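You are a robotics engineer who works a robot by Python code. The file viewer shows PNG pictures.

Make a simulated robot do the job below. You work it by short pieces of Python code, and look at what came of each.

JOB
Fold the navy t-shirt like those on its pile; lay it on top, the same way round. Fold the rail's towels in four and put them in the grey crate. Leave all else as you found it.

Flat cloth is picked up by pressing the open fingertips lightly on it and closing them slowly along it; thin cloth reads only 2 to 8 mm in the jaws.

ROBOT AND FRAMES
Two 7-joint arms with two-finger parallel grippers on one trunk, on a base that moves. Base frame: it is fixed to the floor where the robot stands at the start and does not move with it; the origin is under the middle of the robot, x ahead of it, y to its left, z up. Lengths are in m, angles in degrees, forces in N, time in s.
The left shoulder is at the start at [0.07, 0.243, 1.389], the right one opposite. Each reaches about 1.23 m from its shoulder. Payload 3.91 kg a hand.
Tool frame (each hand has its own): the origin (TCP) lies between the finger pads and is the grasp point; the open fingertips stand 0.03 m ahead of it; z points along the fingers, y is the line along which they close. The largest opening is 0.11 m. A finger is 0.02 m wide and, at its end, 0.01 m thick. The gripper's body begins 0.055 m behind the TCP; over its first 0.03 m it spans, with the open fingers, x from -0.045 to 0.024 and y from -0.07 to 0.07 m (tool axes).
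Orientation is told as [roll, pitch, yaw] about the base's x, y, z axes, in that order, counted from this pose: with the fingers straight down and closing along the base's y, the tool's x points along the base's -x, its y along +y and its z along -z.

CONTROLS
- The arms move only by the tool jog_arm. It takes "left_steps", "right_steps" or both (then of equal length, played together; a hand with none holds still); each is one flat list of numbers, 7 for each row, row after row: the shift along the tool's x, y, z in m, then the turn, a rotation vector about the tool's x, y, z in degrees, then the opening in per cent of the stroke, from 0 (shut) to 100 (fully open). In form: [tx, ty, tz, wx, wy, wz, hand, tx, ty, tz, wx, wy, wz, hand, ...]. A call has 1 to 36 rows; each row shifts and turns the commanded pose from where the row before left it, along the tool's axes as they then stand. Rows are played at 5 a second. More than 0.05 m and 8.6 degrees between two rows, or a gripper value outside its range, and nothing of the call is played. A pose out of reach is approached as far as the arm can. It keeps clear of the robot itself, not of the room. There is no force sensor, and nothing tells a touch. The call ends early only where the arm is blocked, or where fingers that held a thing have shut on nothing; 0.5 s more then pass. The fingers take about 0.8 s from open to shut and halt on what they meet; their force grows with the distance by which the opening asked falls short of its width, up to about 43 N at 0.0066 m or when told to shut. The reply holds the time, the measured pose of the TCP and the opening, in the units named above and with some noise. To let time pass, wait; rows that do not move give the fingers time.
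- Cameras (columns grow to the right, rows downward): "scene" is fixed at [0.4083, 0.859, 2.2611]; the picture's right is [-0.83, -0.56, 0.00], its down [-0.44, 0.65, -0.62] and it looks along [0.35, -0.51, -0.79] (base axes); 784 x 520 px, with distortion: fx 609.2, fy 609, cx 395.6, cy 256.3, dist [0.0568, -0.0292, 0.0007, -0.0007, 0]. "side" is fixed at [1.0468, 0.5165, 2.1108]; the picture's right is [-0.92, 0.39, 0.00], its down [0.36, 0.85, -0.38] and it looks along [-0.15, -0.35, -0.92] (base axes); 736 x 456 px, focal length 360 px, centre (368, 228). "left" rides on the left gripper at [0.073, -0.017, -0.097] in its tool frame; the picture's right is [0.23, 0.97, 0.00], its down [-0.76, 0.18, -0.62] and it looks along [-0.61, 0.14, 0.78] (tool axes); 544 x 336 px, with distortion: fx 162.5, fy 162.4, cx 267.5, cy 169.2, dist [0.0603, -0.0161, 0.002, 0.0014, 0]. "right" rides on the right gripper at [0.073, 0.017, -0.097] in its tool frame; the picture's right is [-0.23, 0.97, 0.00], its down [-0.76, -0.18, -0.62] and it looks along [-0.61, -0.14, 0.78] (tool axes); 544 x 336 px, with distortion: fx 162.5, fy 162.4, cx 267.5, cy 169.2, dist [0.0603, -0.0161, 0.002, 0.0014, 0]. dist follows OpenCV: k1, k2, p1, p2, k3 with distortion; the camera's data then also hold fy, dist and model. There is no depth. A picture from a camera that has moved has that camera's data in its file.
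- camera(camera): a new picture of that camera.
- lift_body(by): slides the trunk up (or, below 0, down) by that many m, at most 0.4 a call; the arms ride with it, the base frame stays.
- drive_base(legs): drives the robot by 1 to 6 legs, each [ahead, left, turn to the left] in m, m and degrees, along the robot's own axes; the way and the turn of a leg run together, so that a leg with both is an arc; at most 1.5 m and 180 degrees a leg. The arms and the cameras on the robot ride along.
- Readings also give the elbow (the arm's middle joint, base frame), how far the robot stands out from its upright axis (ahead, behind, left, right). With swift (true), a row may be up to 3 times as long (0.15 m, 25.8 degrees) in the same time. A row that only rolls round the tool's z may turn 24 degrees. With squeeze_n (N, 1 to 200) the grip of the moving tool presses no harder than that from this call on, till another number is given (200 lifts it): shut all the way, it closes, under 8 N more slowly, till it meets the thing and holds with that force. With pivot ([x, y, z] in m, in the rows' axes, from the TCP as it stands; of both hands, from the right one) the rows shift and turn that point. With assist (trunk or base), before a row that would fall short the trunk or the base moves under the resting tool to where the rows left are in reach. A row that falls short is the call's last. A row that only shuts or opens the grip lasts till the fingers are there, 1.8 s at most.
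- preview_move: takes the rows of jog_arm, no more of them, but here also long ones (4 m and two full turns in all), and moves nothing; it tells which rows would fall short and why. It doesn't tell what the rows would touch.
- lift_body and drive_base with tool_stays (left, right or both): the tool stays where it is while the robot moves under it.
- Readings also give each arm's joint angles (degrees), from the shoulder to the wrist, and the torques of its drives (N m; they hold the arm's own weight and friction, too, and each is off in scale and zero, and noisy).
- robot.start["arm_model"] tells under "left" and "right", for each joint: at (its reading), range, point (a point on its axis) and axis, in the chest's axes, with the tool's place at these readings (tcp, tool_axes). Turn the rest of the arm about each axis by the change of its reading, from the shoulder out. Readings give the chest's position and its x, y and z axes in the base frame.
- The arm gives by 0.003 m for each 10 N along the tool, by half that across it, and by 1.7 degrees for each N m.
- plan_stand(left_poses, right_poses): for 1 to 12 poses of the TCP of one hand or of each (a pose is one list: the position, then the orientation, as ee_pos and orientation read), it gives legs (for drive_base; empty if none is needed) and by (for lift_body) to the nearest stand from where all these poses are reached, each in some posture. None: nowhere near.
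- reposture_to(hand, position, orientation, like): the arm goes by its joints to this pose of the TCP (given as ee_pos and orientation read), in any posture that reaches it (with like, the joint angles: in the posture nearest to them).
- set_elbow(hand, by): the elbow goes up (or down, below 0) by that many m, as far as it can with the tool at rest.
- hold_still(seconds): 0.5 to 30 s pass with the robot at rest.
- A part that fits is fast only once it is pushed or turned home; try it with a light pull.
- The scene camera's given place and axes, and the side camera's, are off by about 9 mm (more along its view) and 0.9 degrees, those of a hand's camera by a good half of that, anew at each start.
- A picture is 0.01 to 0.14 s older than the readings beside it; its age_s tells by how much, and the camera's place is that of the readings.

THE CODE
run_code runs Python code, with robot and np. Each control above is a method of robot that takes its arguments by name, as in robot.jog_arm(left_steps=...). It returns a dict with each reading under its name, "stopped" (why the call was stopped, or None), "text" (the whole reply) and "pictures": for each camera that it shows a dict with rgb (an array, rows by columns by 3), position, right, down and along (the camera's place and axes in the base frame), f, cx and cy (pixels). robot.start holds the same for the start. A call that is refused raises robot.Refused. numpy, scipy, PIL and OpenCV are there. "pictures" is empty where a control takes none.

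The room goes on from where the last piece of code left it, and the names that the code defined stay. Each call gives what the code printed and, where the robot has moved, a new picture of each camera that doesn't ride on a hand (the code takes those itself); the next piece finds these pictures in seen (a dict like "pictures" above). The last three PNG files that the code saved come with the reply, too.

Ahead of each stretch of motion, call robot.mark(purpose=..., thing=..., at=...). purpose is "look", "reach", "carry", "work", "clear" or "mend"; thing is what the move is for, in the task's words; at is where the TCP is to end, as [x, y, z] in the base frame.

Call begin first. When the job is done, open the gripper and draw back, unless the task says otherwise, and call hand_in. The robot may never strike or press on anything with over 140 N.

Request:
begin()

```text
The code runs in /workdir/runs/start0.
time_s: 0.0
left_ee_pos: [0.7126, 0.408, 1.4782]
left_orientation: [0.0, 0.0, 0.1]
left_grip_width: 0.11
left_joint angles: [135.5, 59.3, -117.6, 102.5, 113.6, -97.4, 39.3]
left_joint torques: [36.12, -23.59, 17.67, -8.51, 0.26, 0.07, -0.1]
left_elbow: [0.295, 0.6909, 1.594]
right_ee_pos: [0.6368, -0.0775, 1.5037]
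right_orientation: [-0.1, 0.0, 0.0]
right_grip_width: 0.11
right_joint angles: [122.6, 37.9, -93.9, 110.6, -60.7, 95.9, -106.6]
right_joint torques: [39.27, -11.21, 17.39, -8.81, -0.21, 0.19, 0.57]
right_elbow: [0.45, -0.545, 1.629]
trunk travel left (down, up): [-0.834, 0.106]
robot x, y, heading: [0.0005, -0.0036, 0.2]
stands out: [0.77, 0.27, 0.79, 0.62]
chest position: [0.0121, 0.0025, 1.3882]
chest axes: [[1.0, 0.0001, -0.0087], [-0.0001, 1.0, -0.0018], [0.0087, 0.0018, 1.0]]
at 0 s; pictures: scene, side
```

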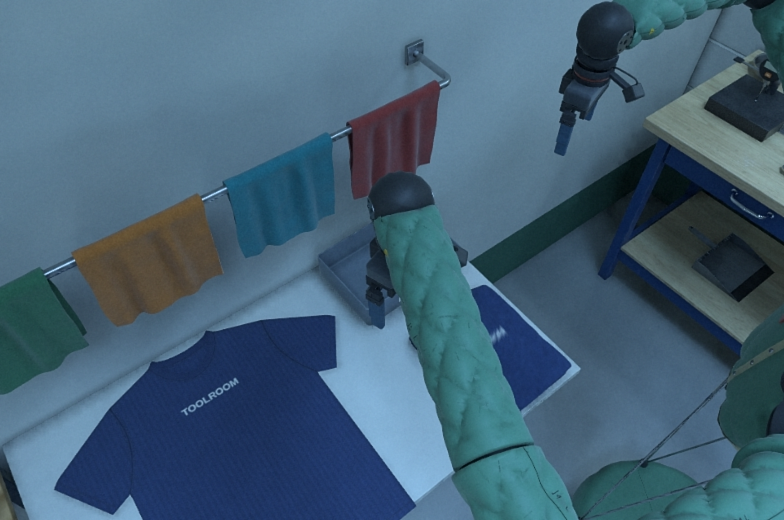

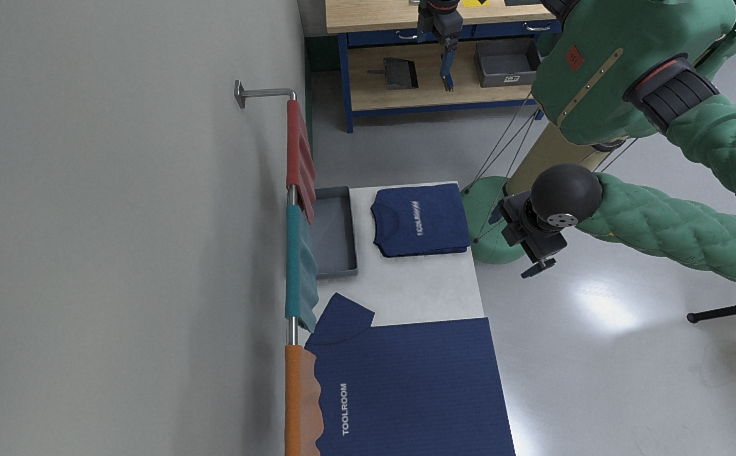

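```python
import numpy as np, cv2, json
from PIL import Image
print(robot.start.keys())
print(robot.start['text'])
print(robot.start['arm_model'])
pics={}
for c in ['scene','side','left','right']:
    r=robot.camera(camera=c)
    p=r['pictures'][c]
    pics[c]=p
    print(c,{k:v for k,v in p.items() if k!='rgb'})
def save(name,rgb,s=2):
    im=Image.fromarray(rgb); im=im.resize((int(im.width*s),int(im.height*s)),Image.LANCZOS); im.save(name)
save('scene.png',pics['scene']['rgb'])
save('side.png',pics['side']['rgb'])
save('hands.png',np.vstack([pics['left']['rgb'],pics['right']['rgb']]))
import os; print(os.getcwd())
```

```text
dict_keys(['stopped', 'text', 'time_s', 'left_ee_pos', 'left_orientation', 'left_grip_width', 'left_joint angles', 'left_joint torques', 'left_elbow', 'right_ee_pos', 'right_orientation', 'right_grip_width', 'right_joint angles', 'right_joint torques', 'right_elbow', 'trunk travel left (down, up)', 'robot x, y, heading', 'stands out', 'chest position', 'chest axes', 'pictures', 'arm_model'])
time_s: 0.0
left_ee_pos: [0.7126, 0.408, 1.4782]
left_orientation: [0.0, 0.0, 0.1]
left_grip_width: 0.11
left_joint angles: [135.5, 59.3, -117.6, 102.5, 113.6, -97.4, 39.3]
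left_joint torques: [36.12, -23.59, 17.67, -8.51, 0.26, 0.07, -0.1]
left_elbow: [0.295, 0.6909, 1.594]
right_ee_pos: [0.6368, -0.0775, 1.5037]
right_orientation: [-0.1, 0.0, 0.0]
right_grip_width: 0.11
right_joint angles: [122.6, 37.9, -93.9, 110.6, -60.7, 95.9, -106.6]
right_joint torques: [39.27, -11.21, 17.39, -8.81, -0.21, 0.19, 0.57]
right_elbow: [0.45, -0.545, 1.629]
trunk travel left (down, up): [-0.834, 0.106]
robot x, y, heading: [0.0005, -0.0036, 0.2]
stands out: [0.77, 0.27, 0.79, 0.62]
chest position: [0.0121, 0.0025, 1.3882]
chest axes: [[1.0, 0.0001, -0.0087], [-0.0001, 1.0, -0.0018], [0.0087, 0.0018, 1.0]]
{'left': {'at': [135.49, 59.32, -117.63, 102.53, 113.61, -97.41, 39.32], 'range': [[-66.0, 170.0], [-23.0, 147.0], [-147.0, 147.0], [2.0, 144.0], [-164.0, 164.0], [-115.0, 115.0], [-172.0, 172.0]], 'point': [[0.0579, 0.1533, 0.0015], [0.0579, 0.24, 0.0017], [0.1154, 0.3794, 0.0615], [0.2817, 0.6879, 0.2094], [0.4238, 0.6151, 0.2468], [0.6836, 0.4018, 0.2942], [0.6845, 0.402, 0.2392]], 'axis': [[0.0, -1.0, -0.0018], [-0.7192, -0.0013, 0.6948], [-0.3546, -0.8593, -0.3686], [0.36, 0.2383, -0.902], [-0.7655, 0.6281, -0.1396], [-0.6328, -0.7742, -0.0131], [-0.0166, -0.0033, 0.9999]], 'slides': [False, False, False, False, False, False, False], 'tcp': [0.6868, 0.4025, 0.1042], 'tool_axes': [[-0.9999, -0.0009, -0.0166], [-0.0009, 1.0, 0.0033], [0.0166, 0.0033, -0.9999]]}, 'right': {'at': [122.59, 37.86, -93.94, 110.6, -60.69, 95.85, -106.62], 'range': [[-66.0, 170.0], [-23.0, 147.0], [-147.0, 147.0], [2.0, 144.0], [-164.0, 164.0], [-115.0, 115.0], [-172.0, 172.0]], 'point': [[0.0579, -0.1584, 0.001], [0.0579, -0.245, 0.0008], [0.1652, -0.3447, 0.0706], [0.4361, -0.5481, 0.2436], [0.5114, -0.407, 0.2796], [0.6073, -0.0835, 0.3166], [0.6083, -0.0833, 0.2616]], 'axis':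 [[0.0, -1.0, -0.0018], [0.5459, 0.0015, -0.8379], [0.6615, -0.6145, 0.4299], [-0.5092, 0.0527, 0.859], [0.2826, 0.953, 0.109], [-0.9581, 0.2859, -0.0156], [0.017, 0.0023, -0.9999]], 'slides': [False, False, False, False, False, False, False], 'tcp': [0.6106, -0.083, 0.1266], 'tool_axes': [[-0.9999, -0.0002, -0.017], [-0.0002, 1.0, 0.0023], [0.017, 0.0023, -0.9999]]}}
scene {'position': array([0.4083, 0.859 , 2.2611]), 'right': array([-0.8281, -0.5606,  0.    ]), 'down': array([-0.4406,  0.6509, -0.6182]), 'along': array([ 0.3466, -0.512 , -0.786 ]), 'f': 609.2, 'cx': 395.6, 'cy': 256.3, 'fy': 609.0, 'dist': array([ 0.0568, -0.0292,  0.0007, -0.0007,  0.    ]), 'model': 'radial', 'age_s': 0.066}
side {'position': array([1.0468, 0.5165, 2.1108]), 'right': array([-0.92 ,  0.392,  0.   ]), 'down': array([ 0.362 ,  0.8496, -0.3835]), 'along': array([-0.1503, -0.3528, -0.9236]), 'f': 359.7, 'cx': 368.0, 'cy': 228.0, 'age_s': 0.093}
left {'position': array([0.6403, 0.3918, 1.5757]), 'right': array([-2.301e-01,  9.732e-01,  3.000e-04]), 'down': array([0.7609, 0.1798, 0.6235]), 'along': array([ 0.6067,  0.1437, -0.7818]), 'f': 162.5, 'cx': 267.5, 'cy': 169.2, 'fy': 162.4, 'dist': array([ 0.0603, -0.0161,  0.002 ,  0.0014,  0.    ]), 'model': 'radial', 'age_s': 0.067}
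right {'position': array([ 0.5639, -0.0595,  1.6009]), 'right': array([ 2.253e-01,  9.743e-01, -4.000e-04]), 'down': array([ 0.7616, -0.1758,  0.6237]), 'along': array([ 0.6076, -0.1409, -0.7816]), 'f': 162.5, 'cx': 267.5, 'cy': 169.2, 'fy': 162.4, 'dist': array([ 0.0603, -0.0161,  0.002 ,  0.0014,  0.    ]), 'model': 'radial', 'age_s': 0.062}
/workdir/runs/start0
at 0 s; pictures: scene.png, side.png, hands.png
```

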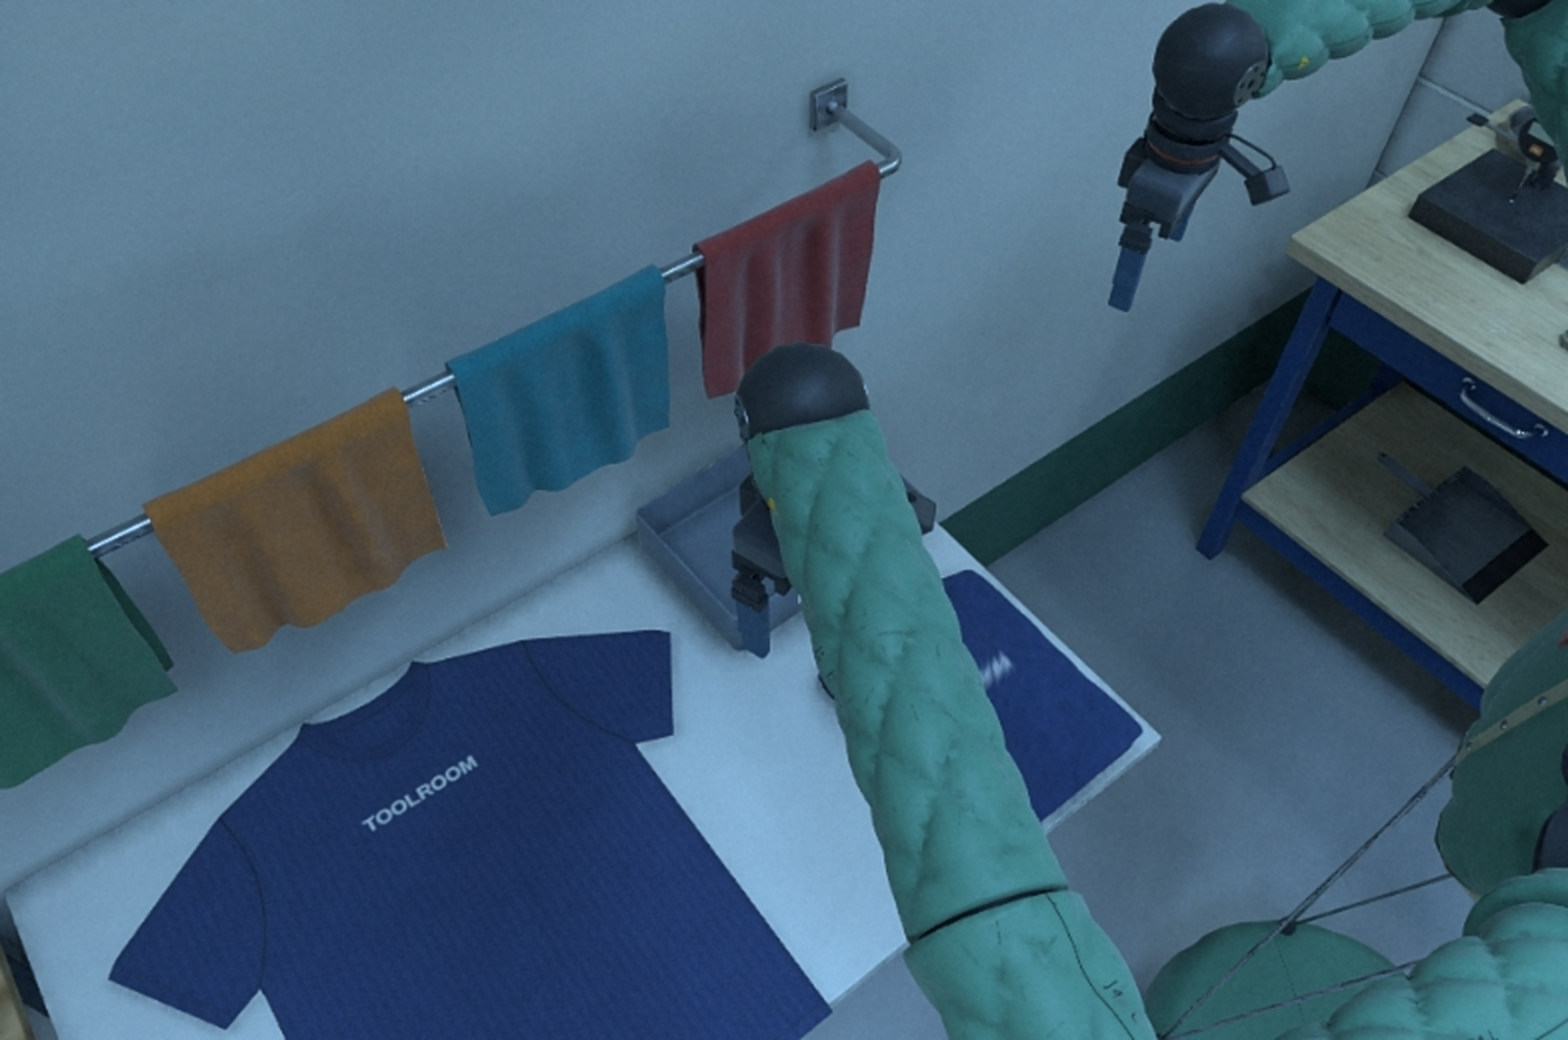

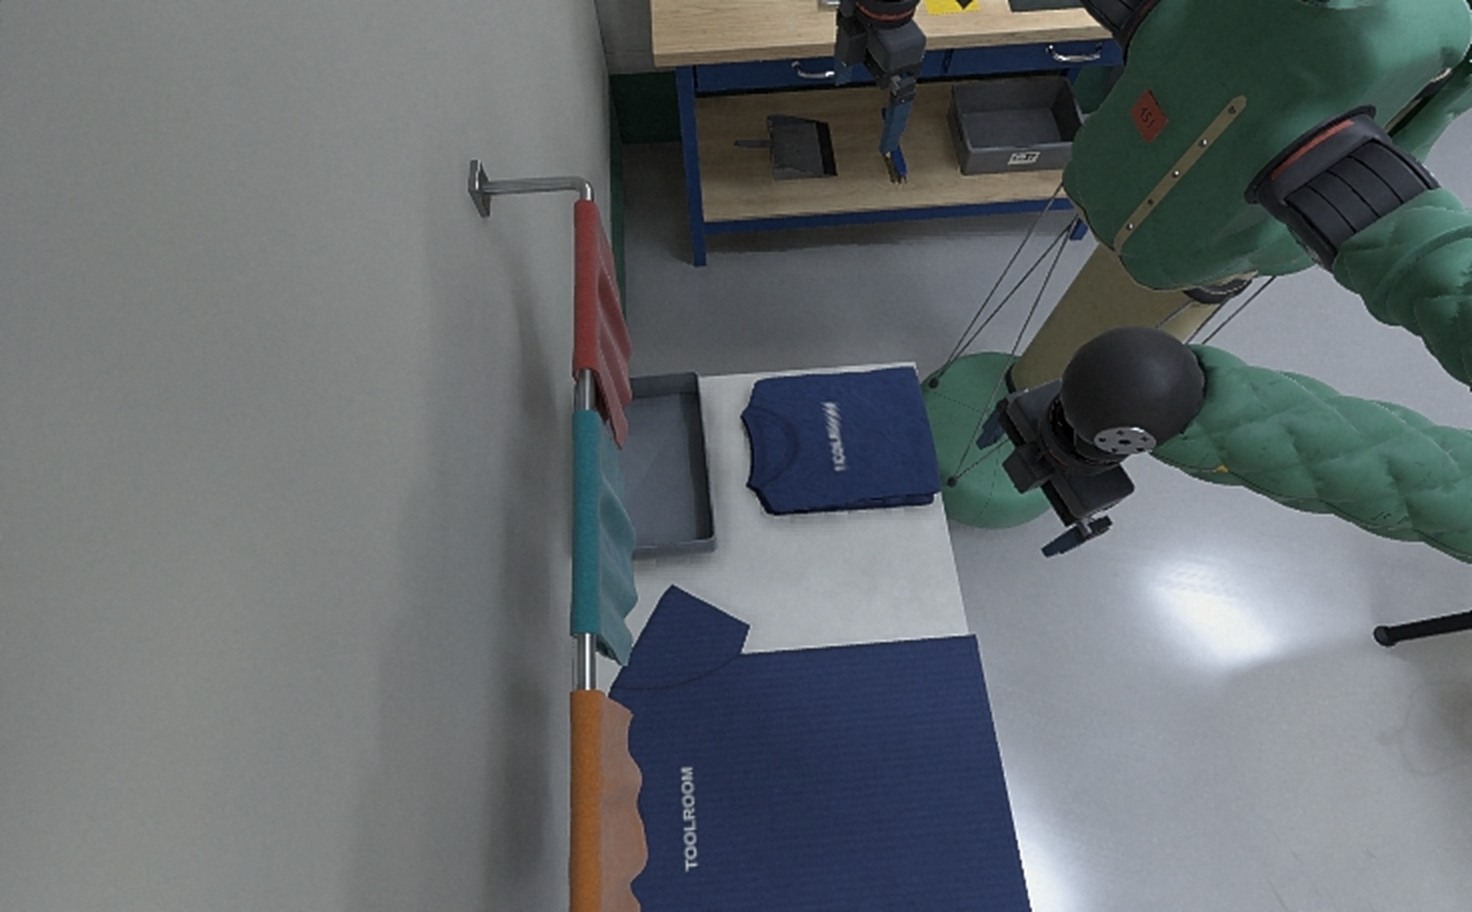

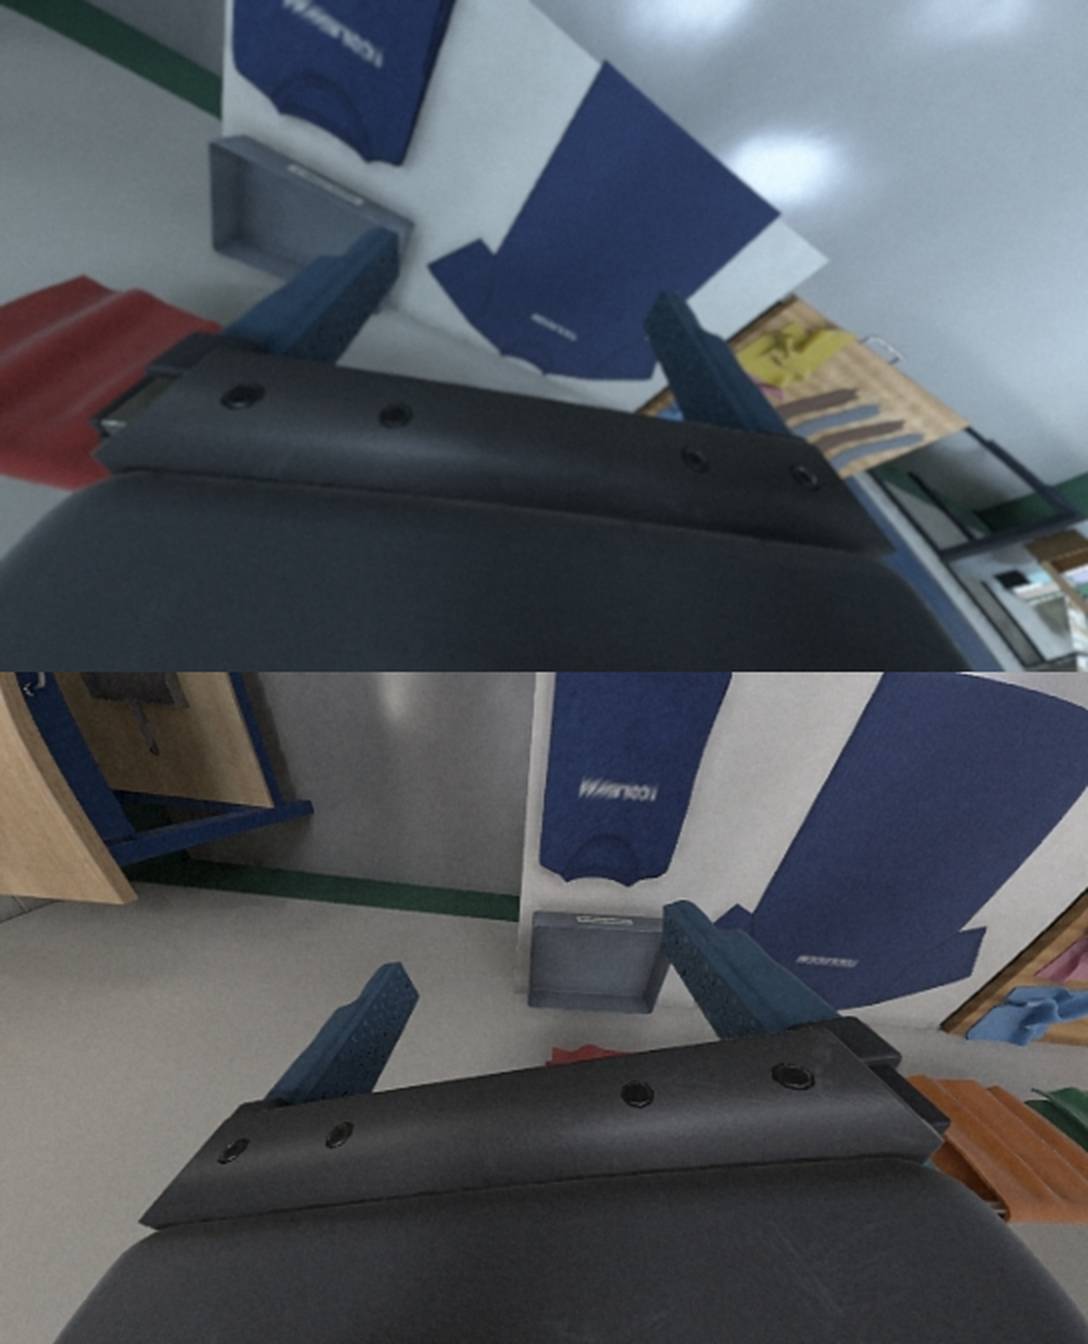

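```python
def K_of(p):
    return np.array([[p['f'],0,p['cx']],[0,p.get('fy',p['f']),p['cy']],[0,0,1.]])
def Rcam(p):
    R=np.array([p['right'],p['down'],p['along']],float)
    u,_,vt=np.linalg.svd(R); return u@vt
def ray(p,uv):
    d=np.array(p.get('dist',np.zeros(5)),float)
    n=cv2.undistortPointsIter(np.array(uv,float).reshape(-1,1,2),K_of(p),d,None,None,(cv2.TERM_CRITERIA_COUNT|cv2.TERM_CRITERIA_EPS,50,1e-9)).reshape(2)
    v=Rcam(p).T@np.array([n[0],n[1],1.]); return np.array(p['position'],float),v/np.linalg.norm(v)
def proj(p,X):
    X=np.array(X,float).reshape(-1,3)
    c=(X-p['position'])@Rcam(p).T
    x=c[:,0]/c[:,2]; y=c[:,1]/c[:,2]
    k1,k2,p1,p2,k3=p.get('dist',np.zeros(5))
    r2=x*x+y*y; rad=1+k1*r2+k2*r2*r2+k3*r2**3
    xd=x*rad+2*p1*x*y+p2*(r2+2*x*x); yd=y*rad+p1*(r2+2*y*y)+2*p2*x*y
    uv=np.stack([p['f']*xd+p['cx'],p.get('fy',p['f'])*yd+p['cy']],1)
    bad=(c[:,2]<=0.01)|(r2>(3.6 if 'dist' in p else 1e9))
    uv[bad]=-1e4
    return uv
def tri(obs):
    A=np.zeros((3,3)); b=np.zeros(3); rs=[]
    for p,uv in obs:
        o,v=ray(p,uv); M=np.eye(3)-np.outer(v,v); A+=M; b+=M@o; rs.append((o,v))
    X=np.linalg.solve(A,b)
    return X,[round(float(np.linalg.norm(np.cross(X-o,v))),4) for o,v in rs]
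def onz(p,uv,z):
    o,v=ray(p,uv); return o+v*(z-o[2])/v[2]
np.set_printoptions(precision=4,suppress=True,linewidth=150)
S,D,L,Rr=pics['scene'],pics['side'],pics['left'],pics['right']
h=lambda u,v:((u+.5)/2-.5,(v+.5)/2-.5)
pts={
'sleeveR top':[(S,h(669,631)),(D,h(672,586)),(L,h(428,266))],
'sleeveR bot':[(S,h(673,735)),(D,h(749,626)),(L,h(481,238))],
'armpitR':[(S,h(637,743)),(D,h(741,654)),(L,h(495,253))],
'hemR':[(S,h(831,1012)),(D,h(975,635)),(L,h(604,61))],
'tableFR':[(S,h(1160,738)),(D,h(915,363))],
'crate near-left':[(S,h(740,634)),(D,h(714,541)),(L,h(412,224))],
'rail red R':[(S,h(873,163)),(D,h(586,200))],
'rail red L':[(S,h(699,246)),(D,h(584,370))],
'rail teal R':[(S,h(655,268)),(D,h(584,411))],
'rail teal L':[(S,h(450,363)),(D,h(584,633))],
'rail or R':[(S,h(396,390)),(D,h(584,691))],
'wall plate':[(S,h(832,105)),(D,h(483,187))],
'red bot L':[(S,h(709,397)),(D,h(622,447))],
'teal bot L':[(S,h(493,515)),(D,h(626,666))],
}
for k,o in pts.items(): print(k,*tri(o))
```

```text
sleeveR top [1.0414 0.2203 0.8677] [0.0081, 0.0028, 0.0077]
sleeveR bot [0.9452 0.3353 0.8625] [0.0049, 0.0025, 0.005]
armpitR [0.9755 0.371  0.8612] [0.0069, 0.0041, 0.0066]
hemR [0.5994 0.4997 0.8599] [0.0003, 0.0024, 0.0025]
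tableFR [ 0.4358 -0.0106  0.8607] [0.0035, 0.0035]
crate near-left [0.9447 0.1853 0.8923] [0.0121, 0.0037, 0.0155]
rail red R [ 0.9703 -0.1229  1.4391] [0.0072, 0.0072]
rail red L [1.0452 0.0976 1.4412] [0.0075, 0.0075]
rail teal R [1.0614 0.1471 1.4419] [0.0048, 0.0048]
rail teal L [1.1319 0.3649 1.449 ] [0.004, 0.004]
rail or R [1.1491 0.4144 1.4469] [0.0016, 0.0016]
wall plate [ 1.079  -0.208   1.4234] [0.008, 0.008]
red bot L [1.0372 0.1056 1.2336] [0.0035, 0.0035]
teal bot L [1.1272 0.3726 1.2311] [0.0035, 0.0035]
at 0 s; pictures: none, as the robot has not moved
```

```python
TH=np.radians(-18.5)
def Rz(a): return np.array([[np.cos(a),-np.sin(a),0],[np.sin(a),np.cos(a),0],[0,0,1]])
def W(u,v,z): return Rz(TH)@np.array([u,v,z],float)
def T(X): return Rz(TH).T@np.array(X,float)
def ortho(p,z,u0=0.25,u1=1.3,v0=-0.05,v1=1.7,res=0.00125,grid=True,gain=1.0,step=0.1):
    # picture: up=+u, left=+v
    us=np.arange(u1,u0,-res); vs=np.arange(v1,v0,-res)
    V,U=np.meshgrid(vs,us)
    X=np.stack([U.ravel(),V.ravel(),np.full(U.size,z)],1)@Rz(TH).T
    uv=proj(p,X).astype(np.float32)
    im=cv2.remap(p['rgb'],uv[:,0].reshape(U.shape),uv[:,1].reshape(U.shape),cv2.INTER_CUBIC)
    im=np.clip(im.astype(float)*gain,0,255).astype(np.uint8)
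    if grid:
        ov=im.copy()
        for u in np.arange(np.ceil(u0/step)*step,u1,step):
            y=int(round((u1-u)/res)); cv2.line(ov,(0,y),(im.shape[1],y),(255,255,0),1)
        for v in np.arange(np.ceil(v0/step)*step,v1,step):
            x=int(round((v1-v)/res)); cv2.line(ov,(x,0),(x,im.shape[0]),(255,255,0),1)
        im=cv2.addWeighted(im,0.75,ov,0.25,0)
        for u in np.arange(np.ceil(u0/step)*step,u1,step):
            y=int(round((u1-u)/res)); cv2.putText(im,f'{u:.2f}',(2,y-2),0,0.45,(255,255,0),1)
        for v in np.arange(np.ceil(v0/step)*step,v1,step):
            x=int(round((v1-v)/res)); cv2.putText(im,f'{v:.2f}',(x+2,12),0,0.45,(255,255,0),1)
    return im
Image.fromarray(ortho(S,0.86,gain=1.3)).save('o1.png')
Image.fromarray(ortho(D,0.86,gain=1.2)).save('o2.png')
Image.fromarray(ortho(L,0.86,gain=1.2)).save('o3.png')
for k,o in pts.items(): print(k,T(tri(o)[0]))
```

```text
sleeveR top [0.9177 0.5393 0.8677]
sleeveR bot [0.79   0.6179 0.8625]
armpitR [0.8073 0.6614 0.8612]
hemR [0.4099 0.6641 0.8599]
tableFR [0.4167 0.1282 0.8607]
crate near-left [0.8371 0.4755 0.8923]
rail red R [0.9592 0.1914 1.4391]
rail red L [0.9602 0.4242 1.4412]
rail teal R [0.9598 0.4763 1.4419]
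rail teal L [0.9576 0.7052 1.449 ]
rail or R [0.9582 0.7576 1.4469]
wall plate [1.0892 0.1451 1.4234]
red bot L [0.9501 0.4293 1.2336]
teal bot L [0.9507 0.711  1.2311]
at 0 s; pictures: o1.png, o2.png, o3.png
```

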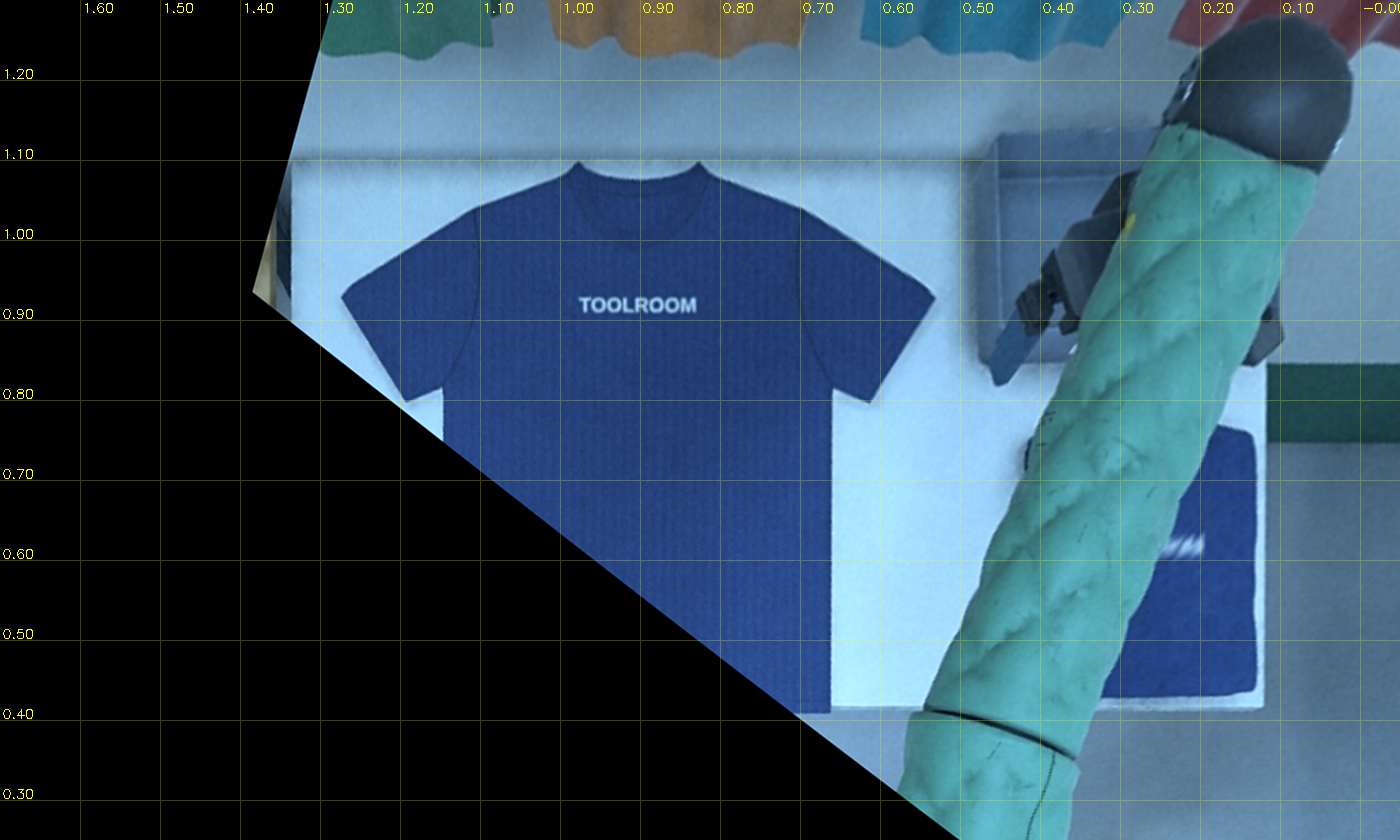

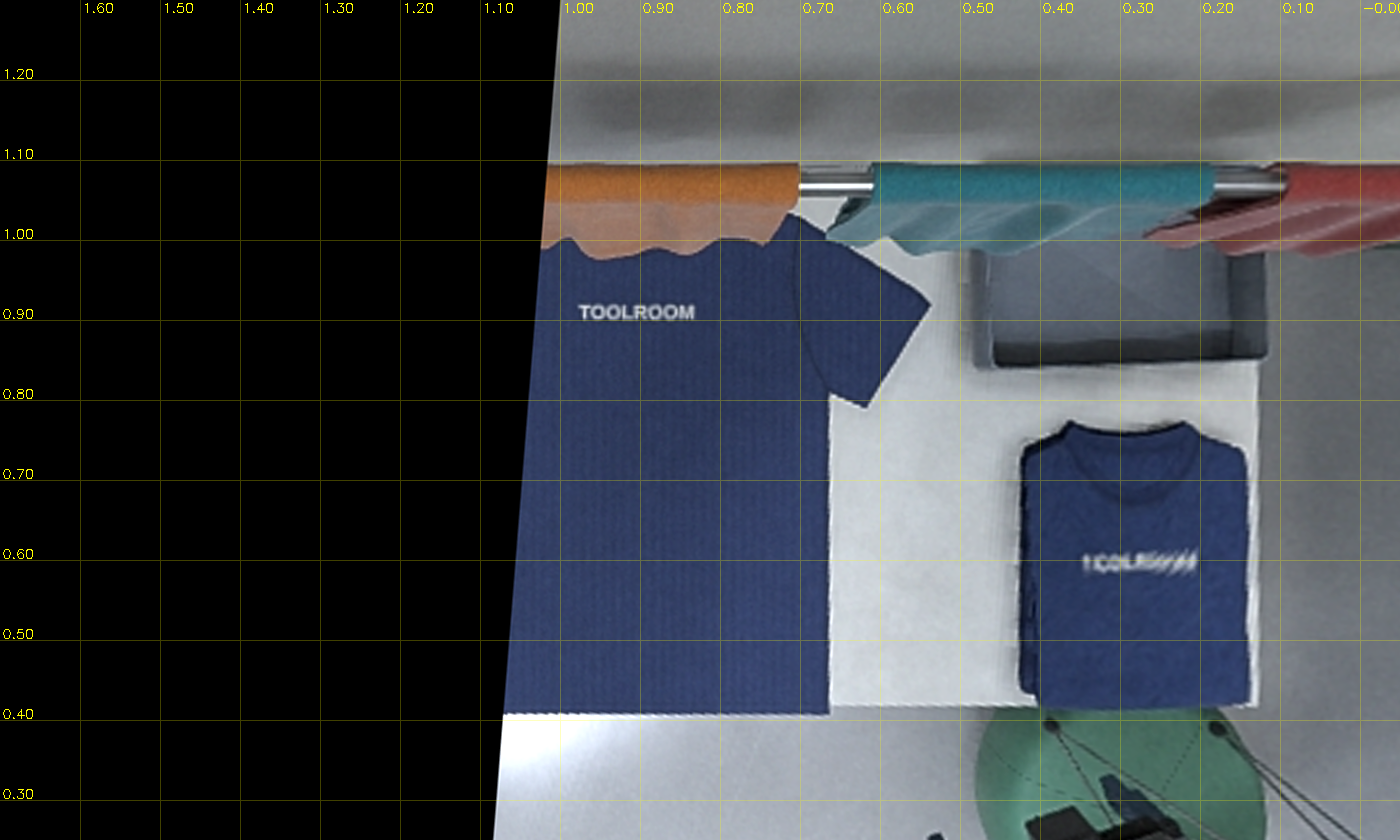

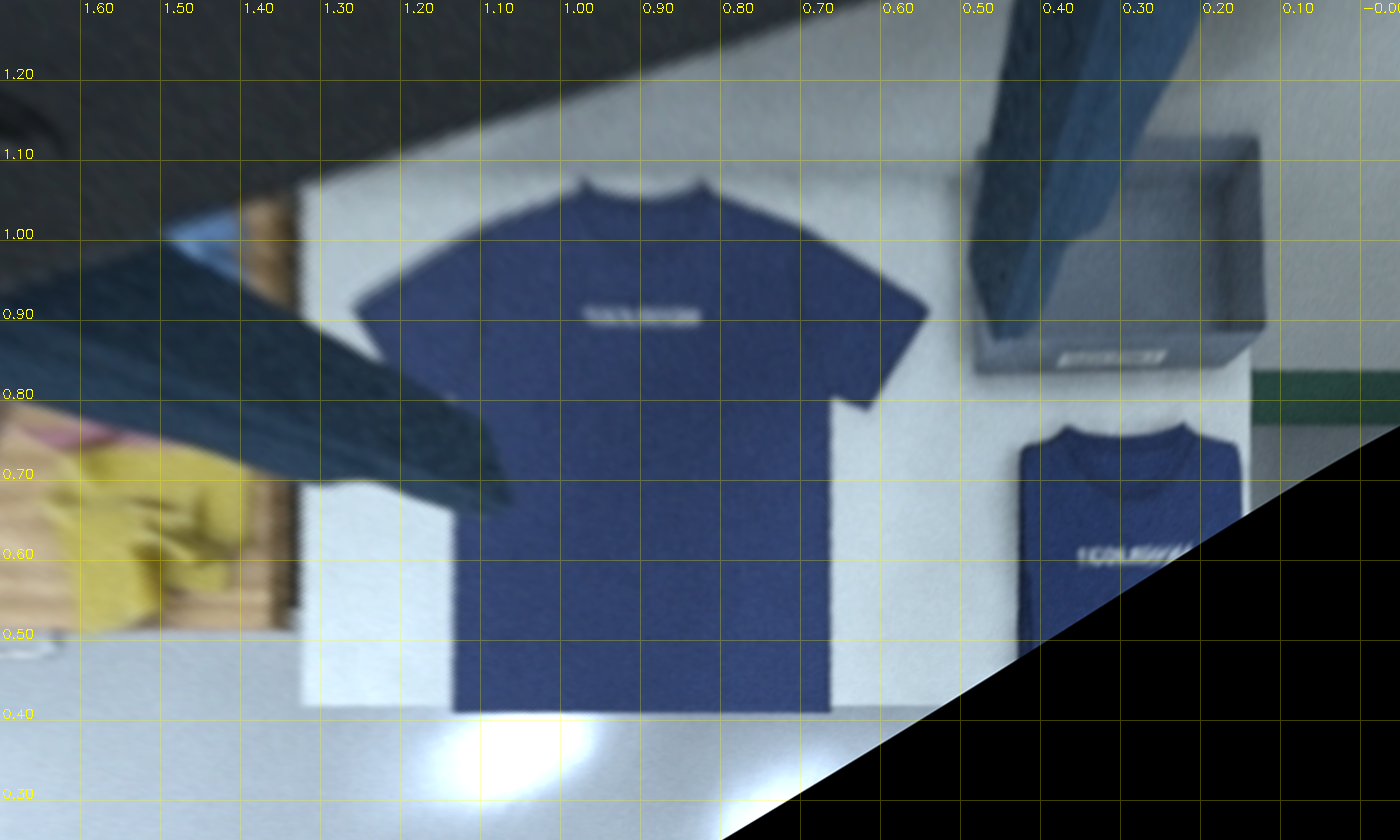

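```python
def avg(c,n=6):
    ps=[robot.camera(camera=c)['pictures'][c] for _ in range(n)]
    p=dict(ps[-1]); p['rgb']=np.mean([q['rgb'].astype(float) for q in ps],0).round().astype(np.uint8)
    for k in ['position','right','down','along']: p[k]=np.mean([q[k] for q in ps],0)
    return p
S,D,L,Rr=[avg(c) for c in ['scene','side','left','right']]
S0,D0,L0,R0=S,D,L,Rr
def crop(p,x0,y0,x1,y1,s=6,gain=1.0,marks=None,gamma=1.0):
    im=p['rgb'][y0:y1,x0:x1].astype(float)
    im=np.clip(255*(im*gain/255)**gamma,0,255).astype(np.uint8)
    im=cv2.resize(im,None,fx=s,fy=s,interpolation=cv2.INTER_CUBIC)
    st=10 if s>=5 else 20
    for x in range((x0//st+1)*st,x1,st):
        X=int((x-x0+.5)*s); cv2.line(im,(X,0),(X,6),(255,255,0),1); cv2.putText(im,str(x),(X-12,18),0,0.38,(255,255,0),1)
    for y in range((y0//st+1)*st,y1,st):
        Y=int((y-y0+.5)*s); cv2.line(im,(0,Y),(6,Y),(255,255,0),1); cv2.putText(im,str(y),(8,Y+4),0,0.38,(255,255,0),1)
    if marks is not None:
        for u,v in marks:
            cv2.drawMarker(im,(int((u-x0+.5)*s),int((v-y0+.5)*s)),(255,0,0),cv2.MARKER_CROSS,10,1)
    return im
def sv(n,im): Image.fromarray(im).save(n)
sv('a.png',crop(D,300,165,500,345,6,1.2,gamma=0.75))
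sv('b.png',crop(L,90,0,320,200,5,1.0,gamma=0.75))
sv('c.png',crop(Rr,240,0,520,200,5,1.0,gamma=0.75))
print(T(onz(D,(690,318),0)))
```

```text
[-1.0439  0.6553  0.    ]
at 0 s; pictures: a.png, b.png, c.png
```

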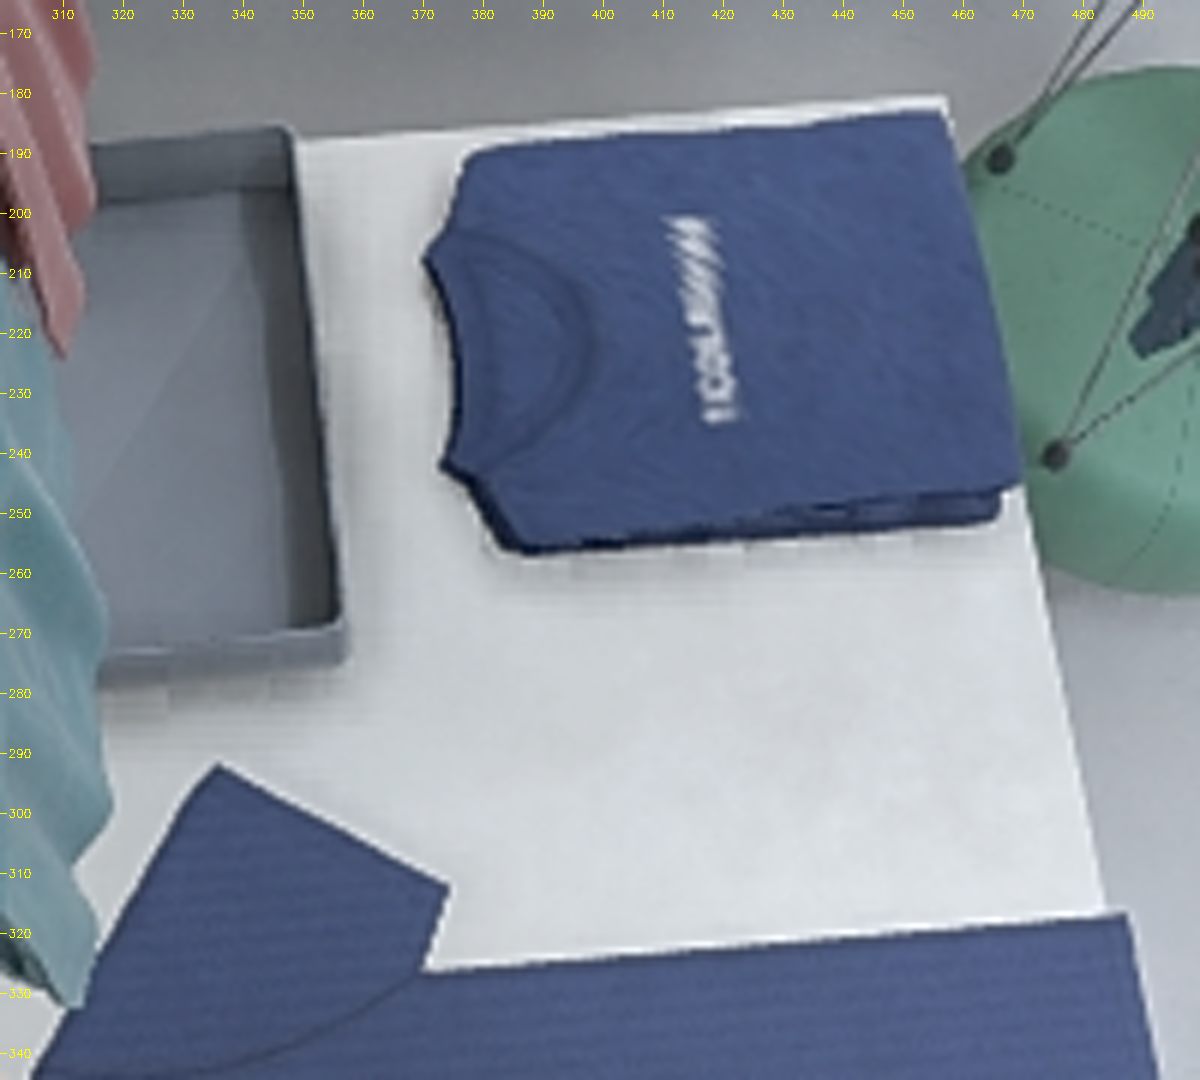

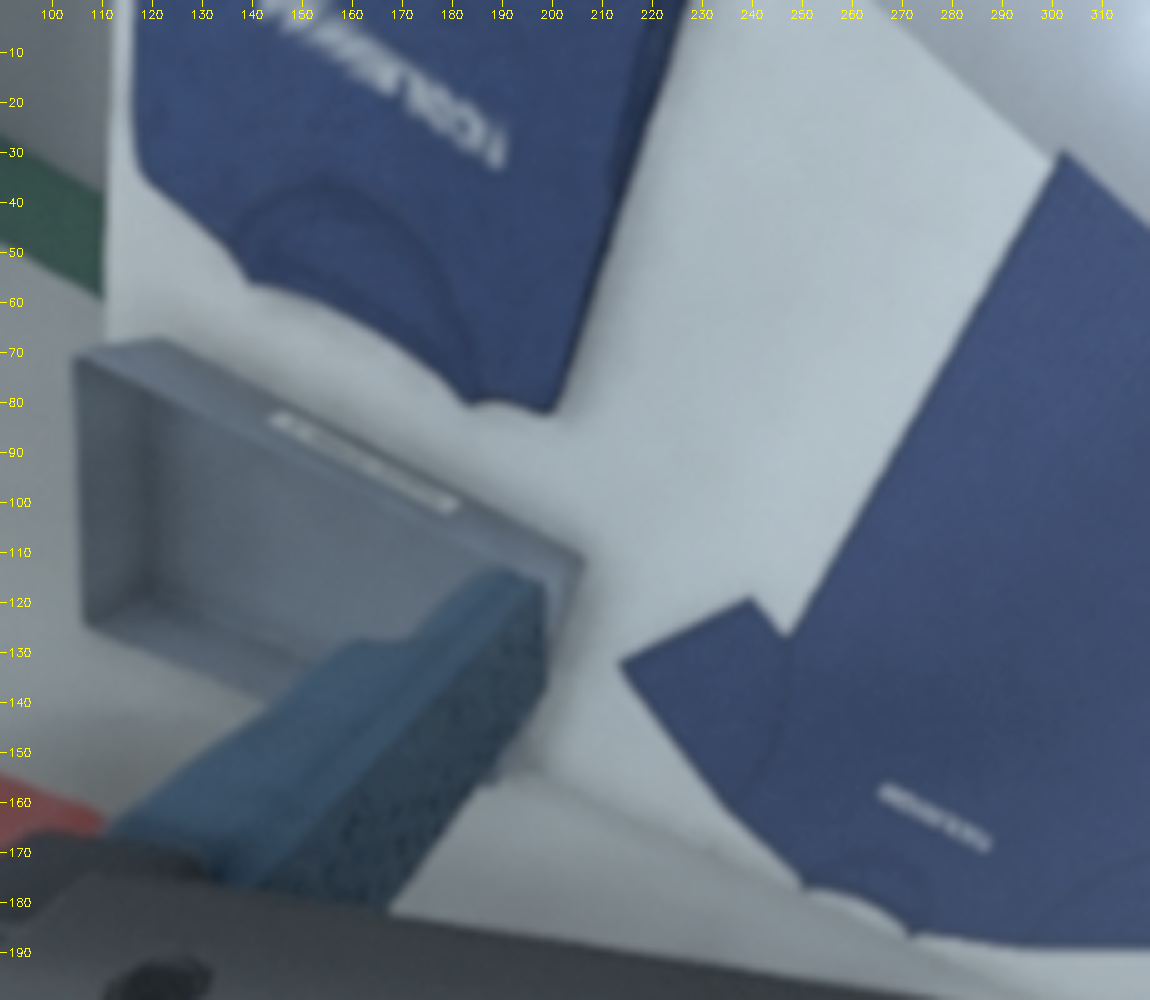

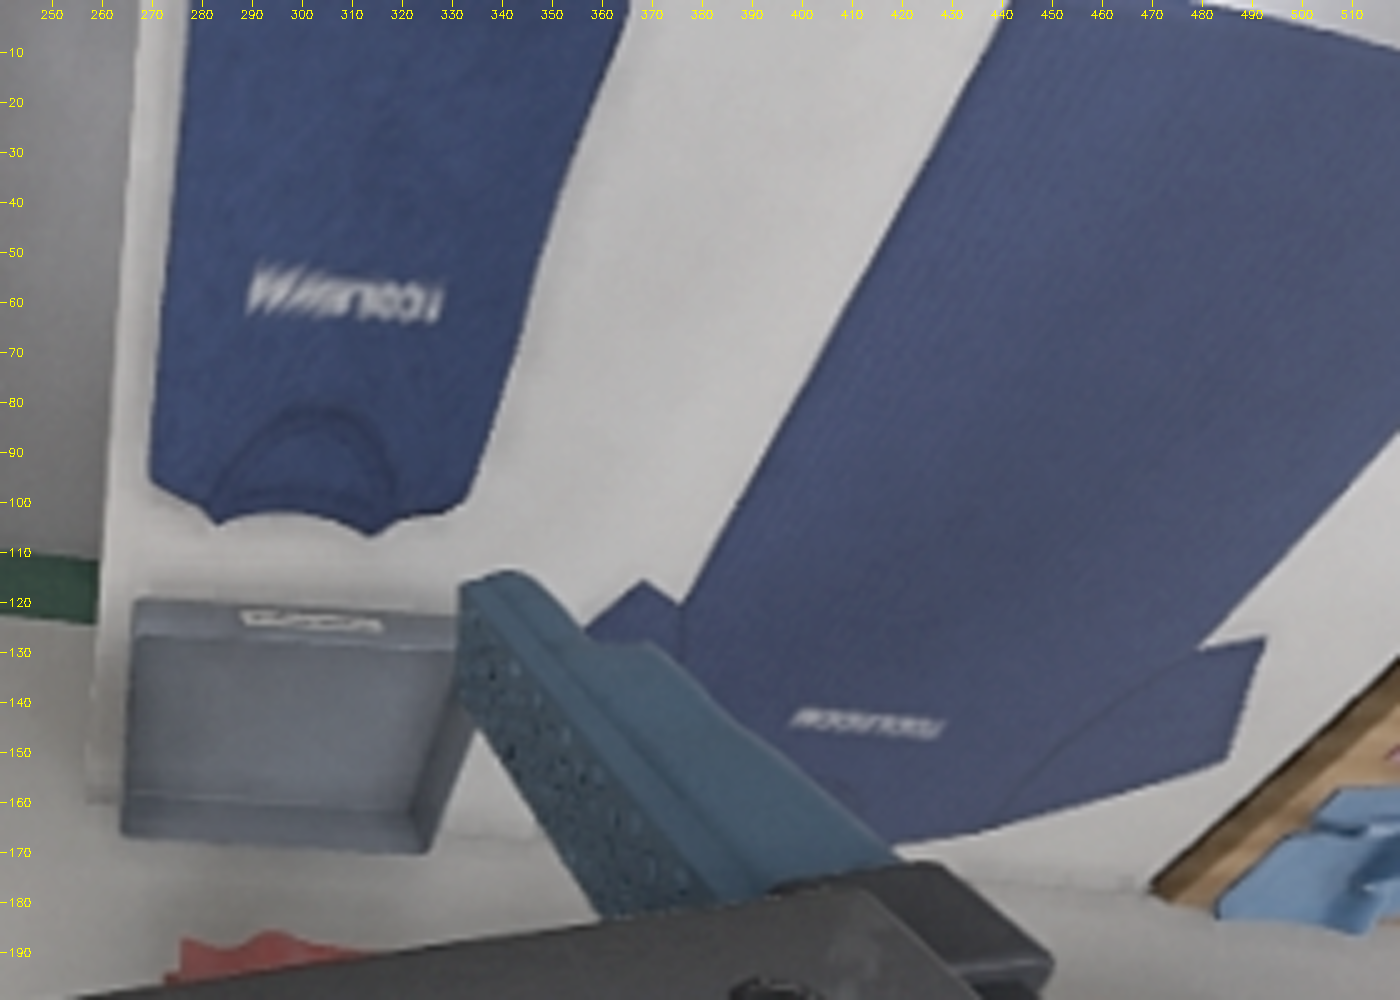

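```python
sv('a.png',crop(S,290,220,600,520,4,1.2,gamma=0.8))
sv('b.png',crop(S,0,280,300,520,4,1.2,gamma=0.8))
tips=[]
for side,pos in [('l',robot.start['left_ee_pos']),('r',robot.start['right_ee_pos'])]:
    for sy in (-1,1):
        for sx in (-1,1):
            tips.append(np.array(pos)+[sx*0.01,sy*0.06,-0.03])
a=crop(S,540,100,600,170,8,1.3,proj(S,tips)); b=crop(S,350,270,410,340,8,1.3,proj(S,tips))
c=crop(D,415,35,475,105,8,1.3,proj(D,tips)); d=crop(D,480,190,560,290,8,1.3,proj(D,tips))
im=np.zeros((800,480*3+640,3),np.uint8); im[:560,:480]=a; im[:560,480:960]=b; im[:560,960:1440]=c; im[:,1440:]=d
sv('c.png',im)
```

```text
at 0 s; pictures: a.png, b.png
```

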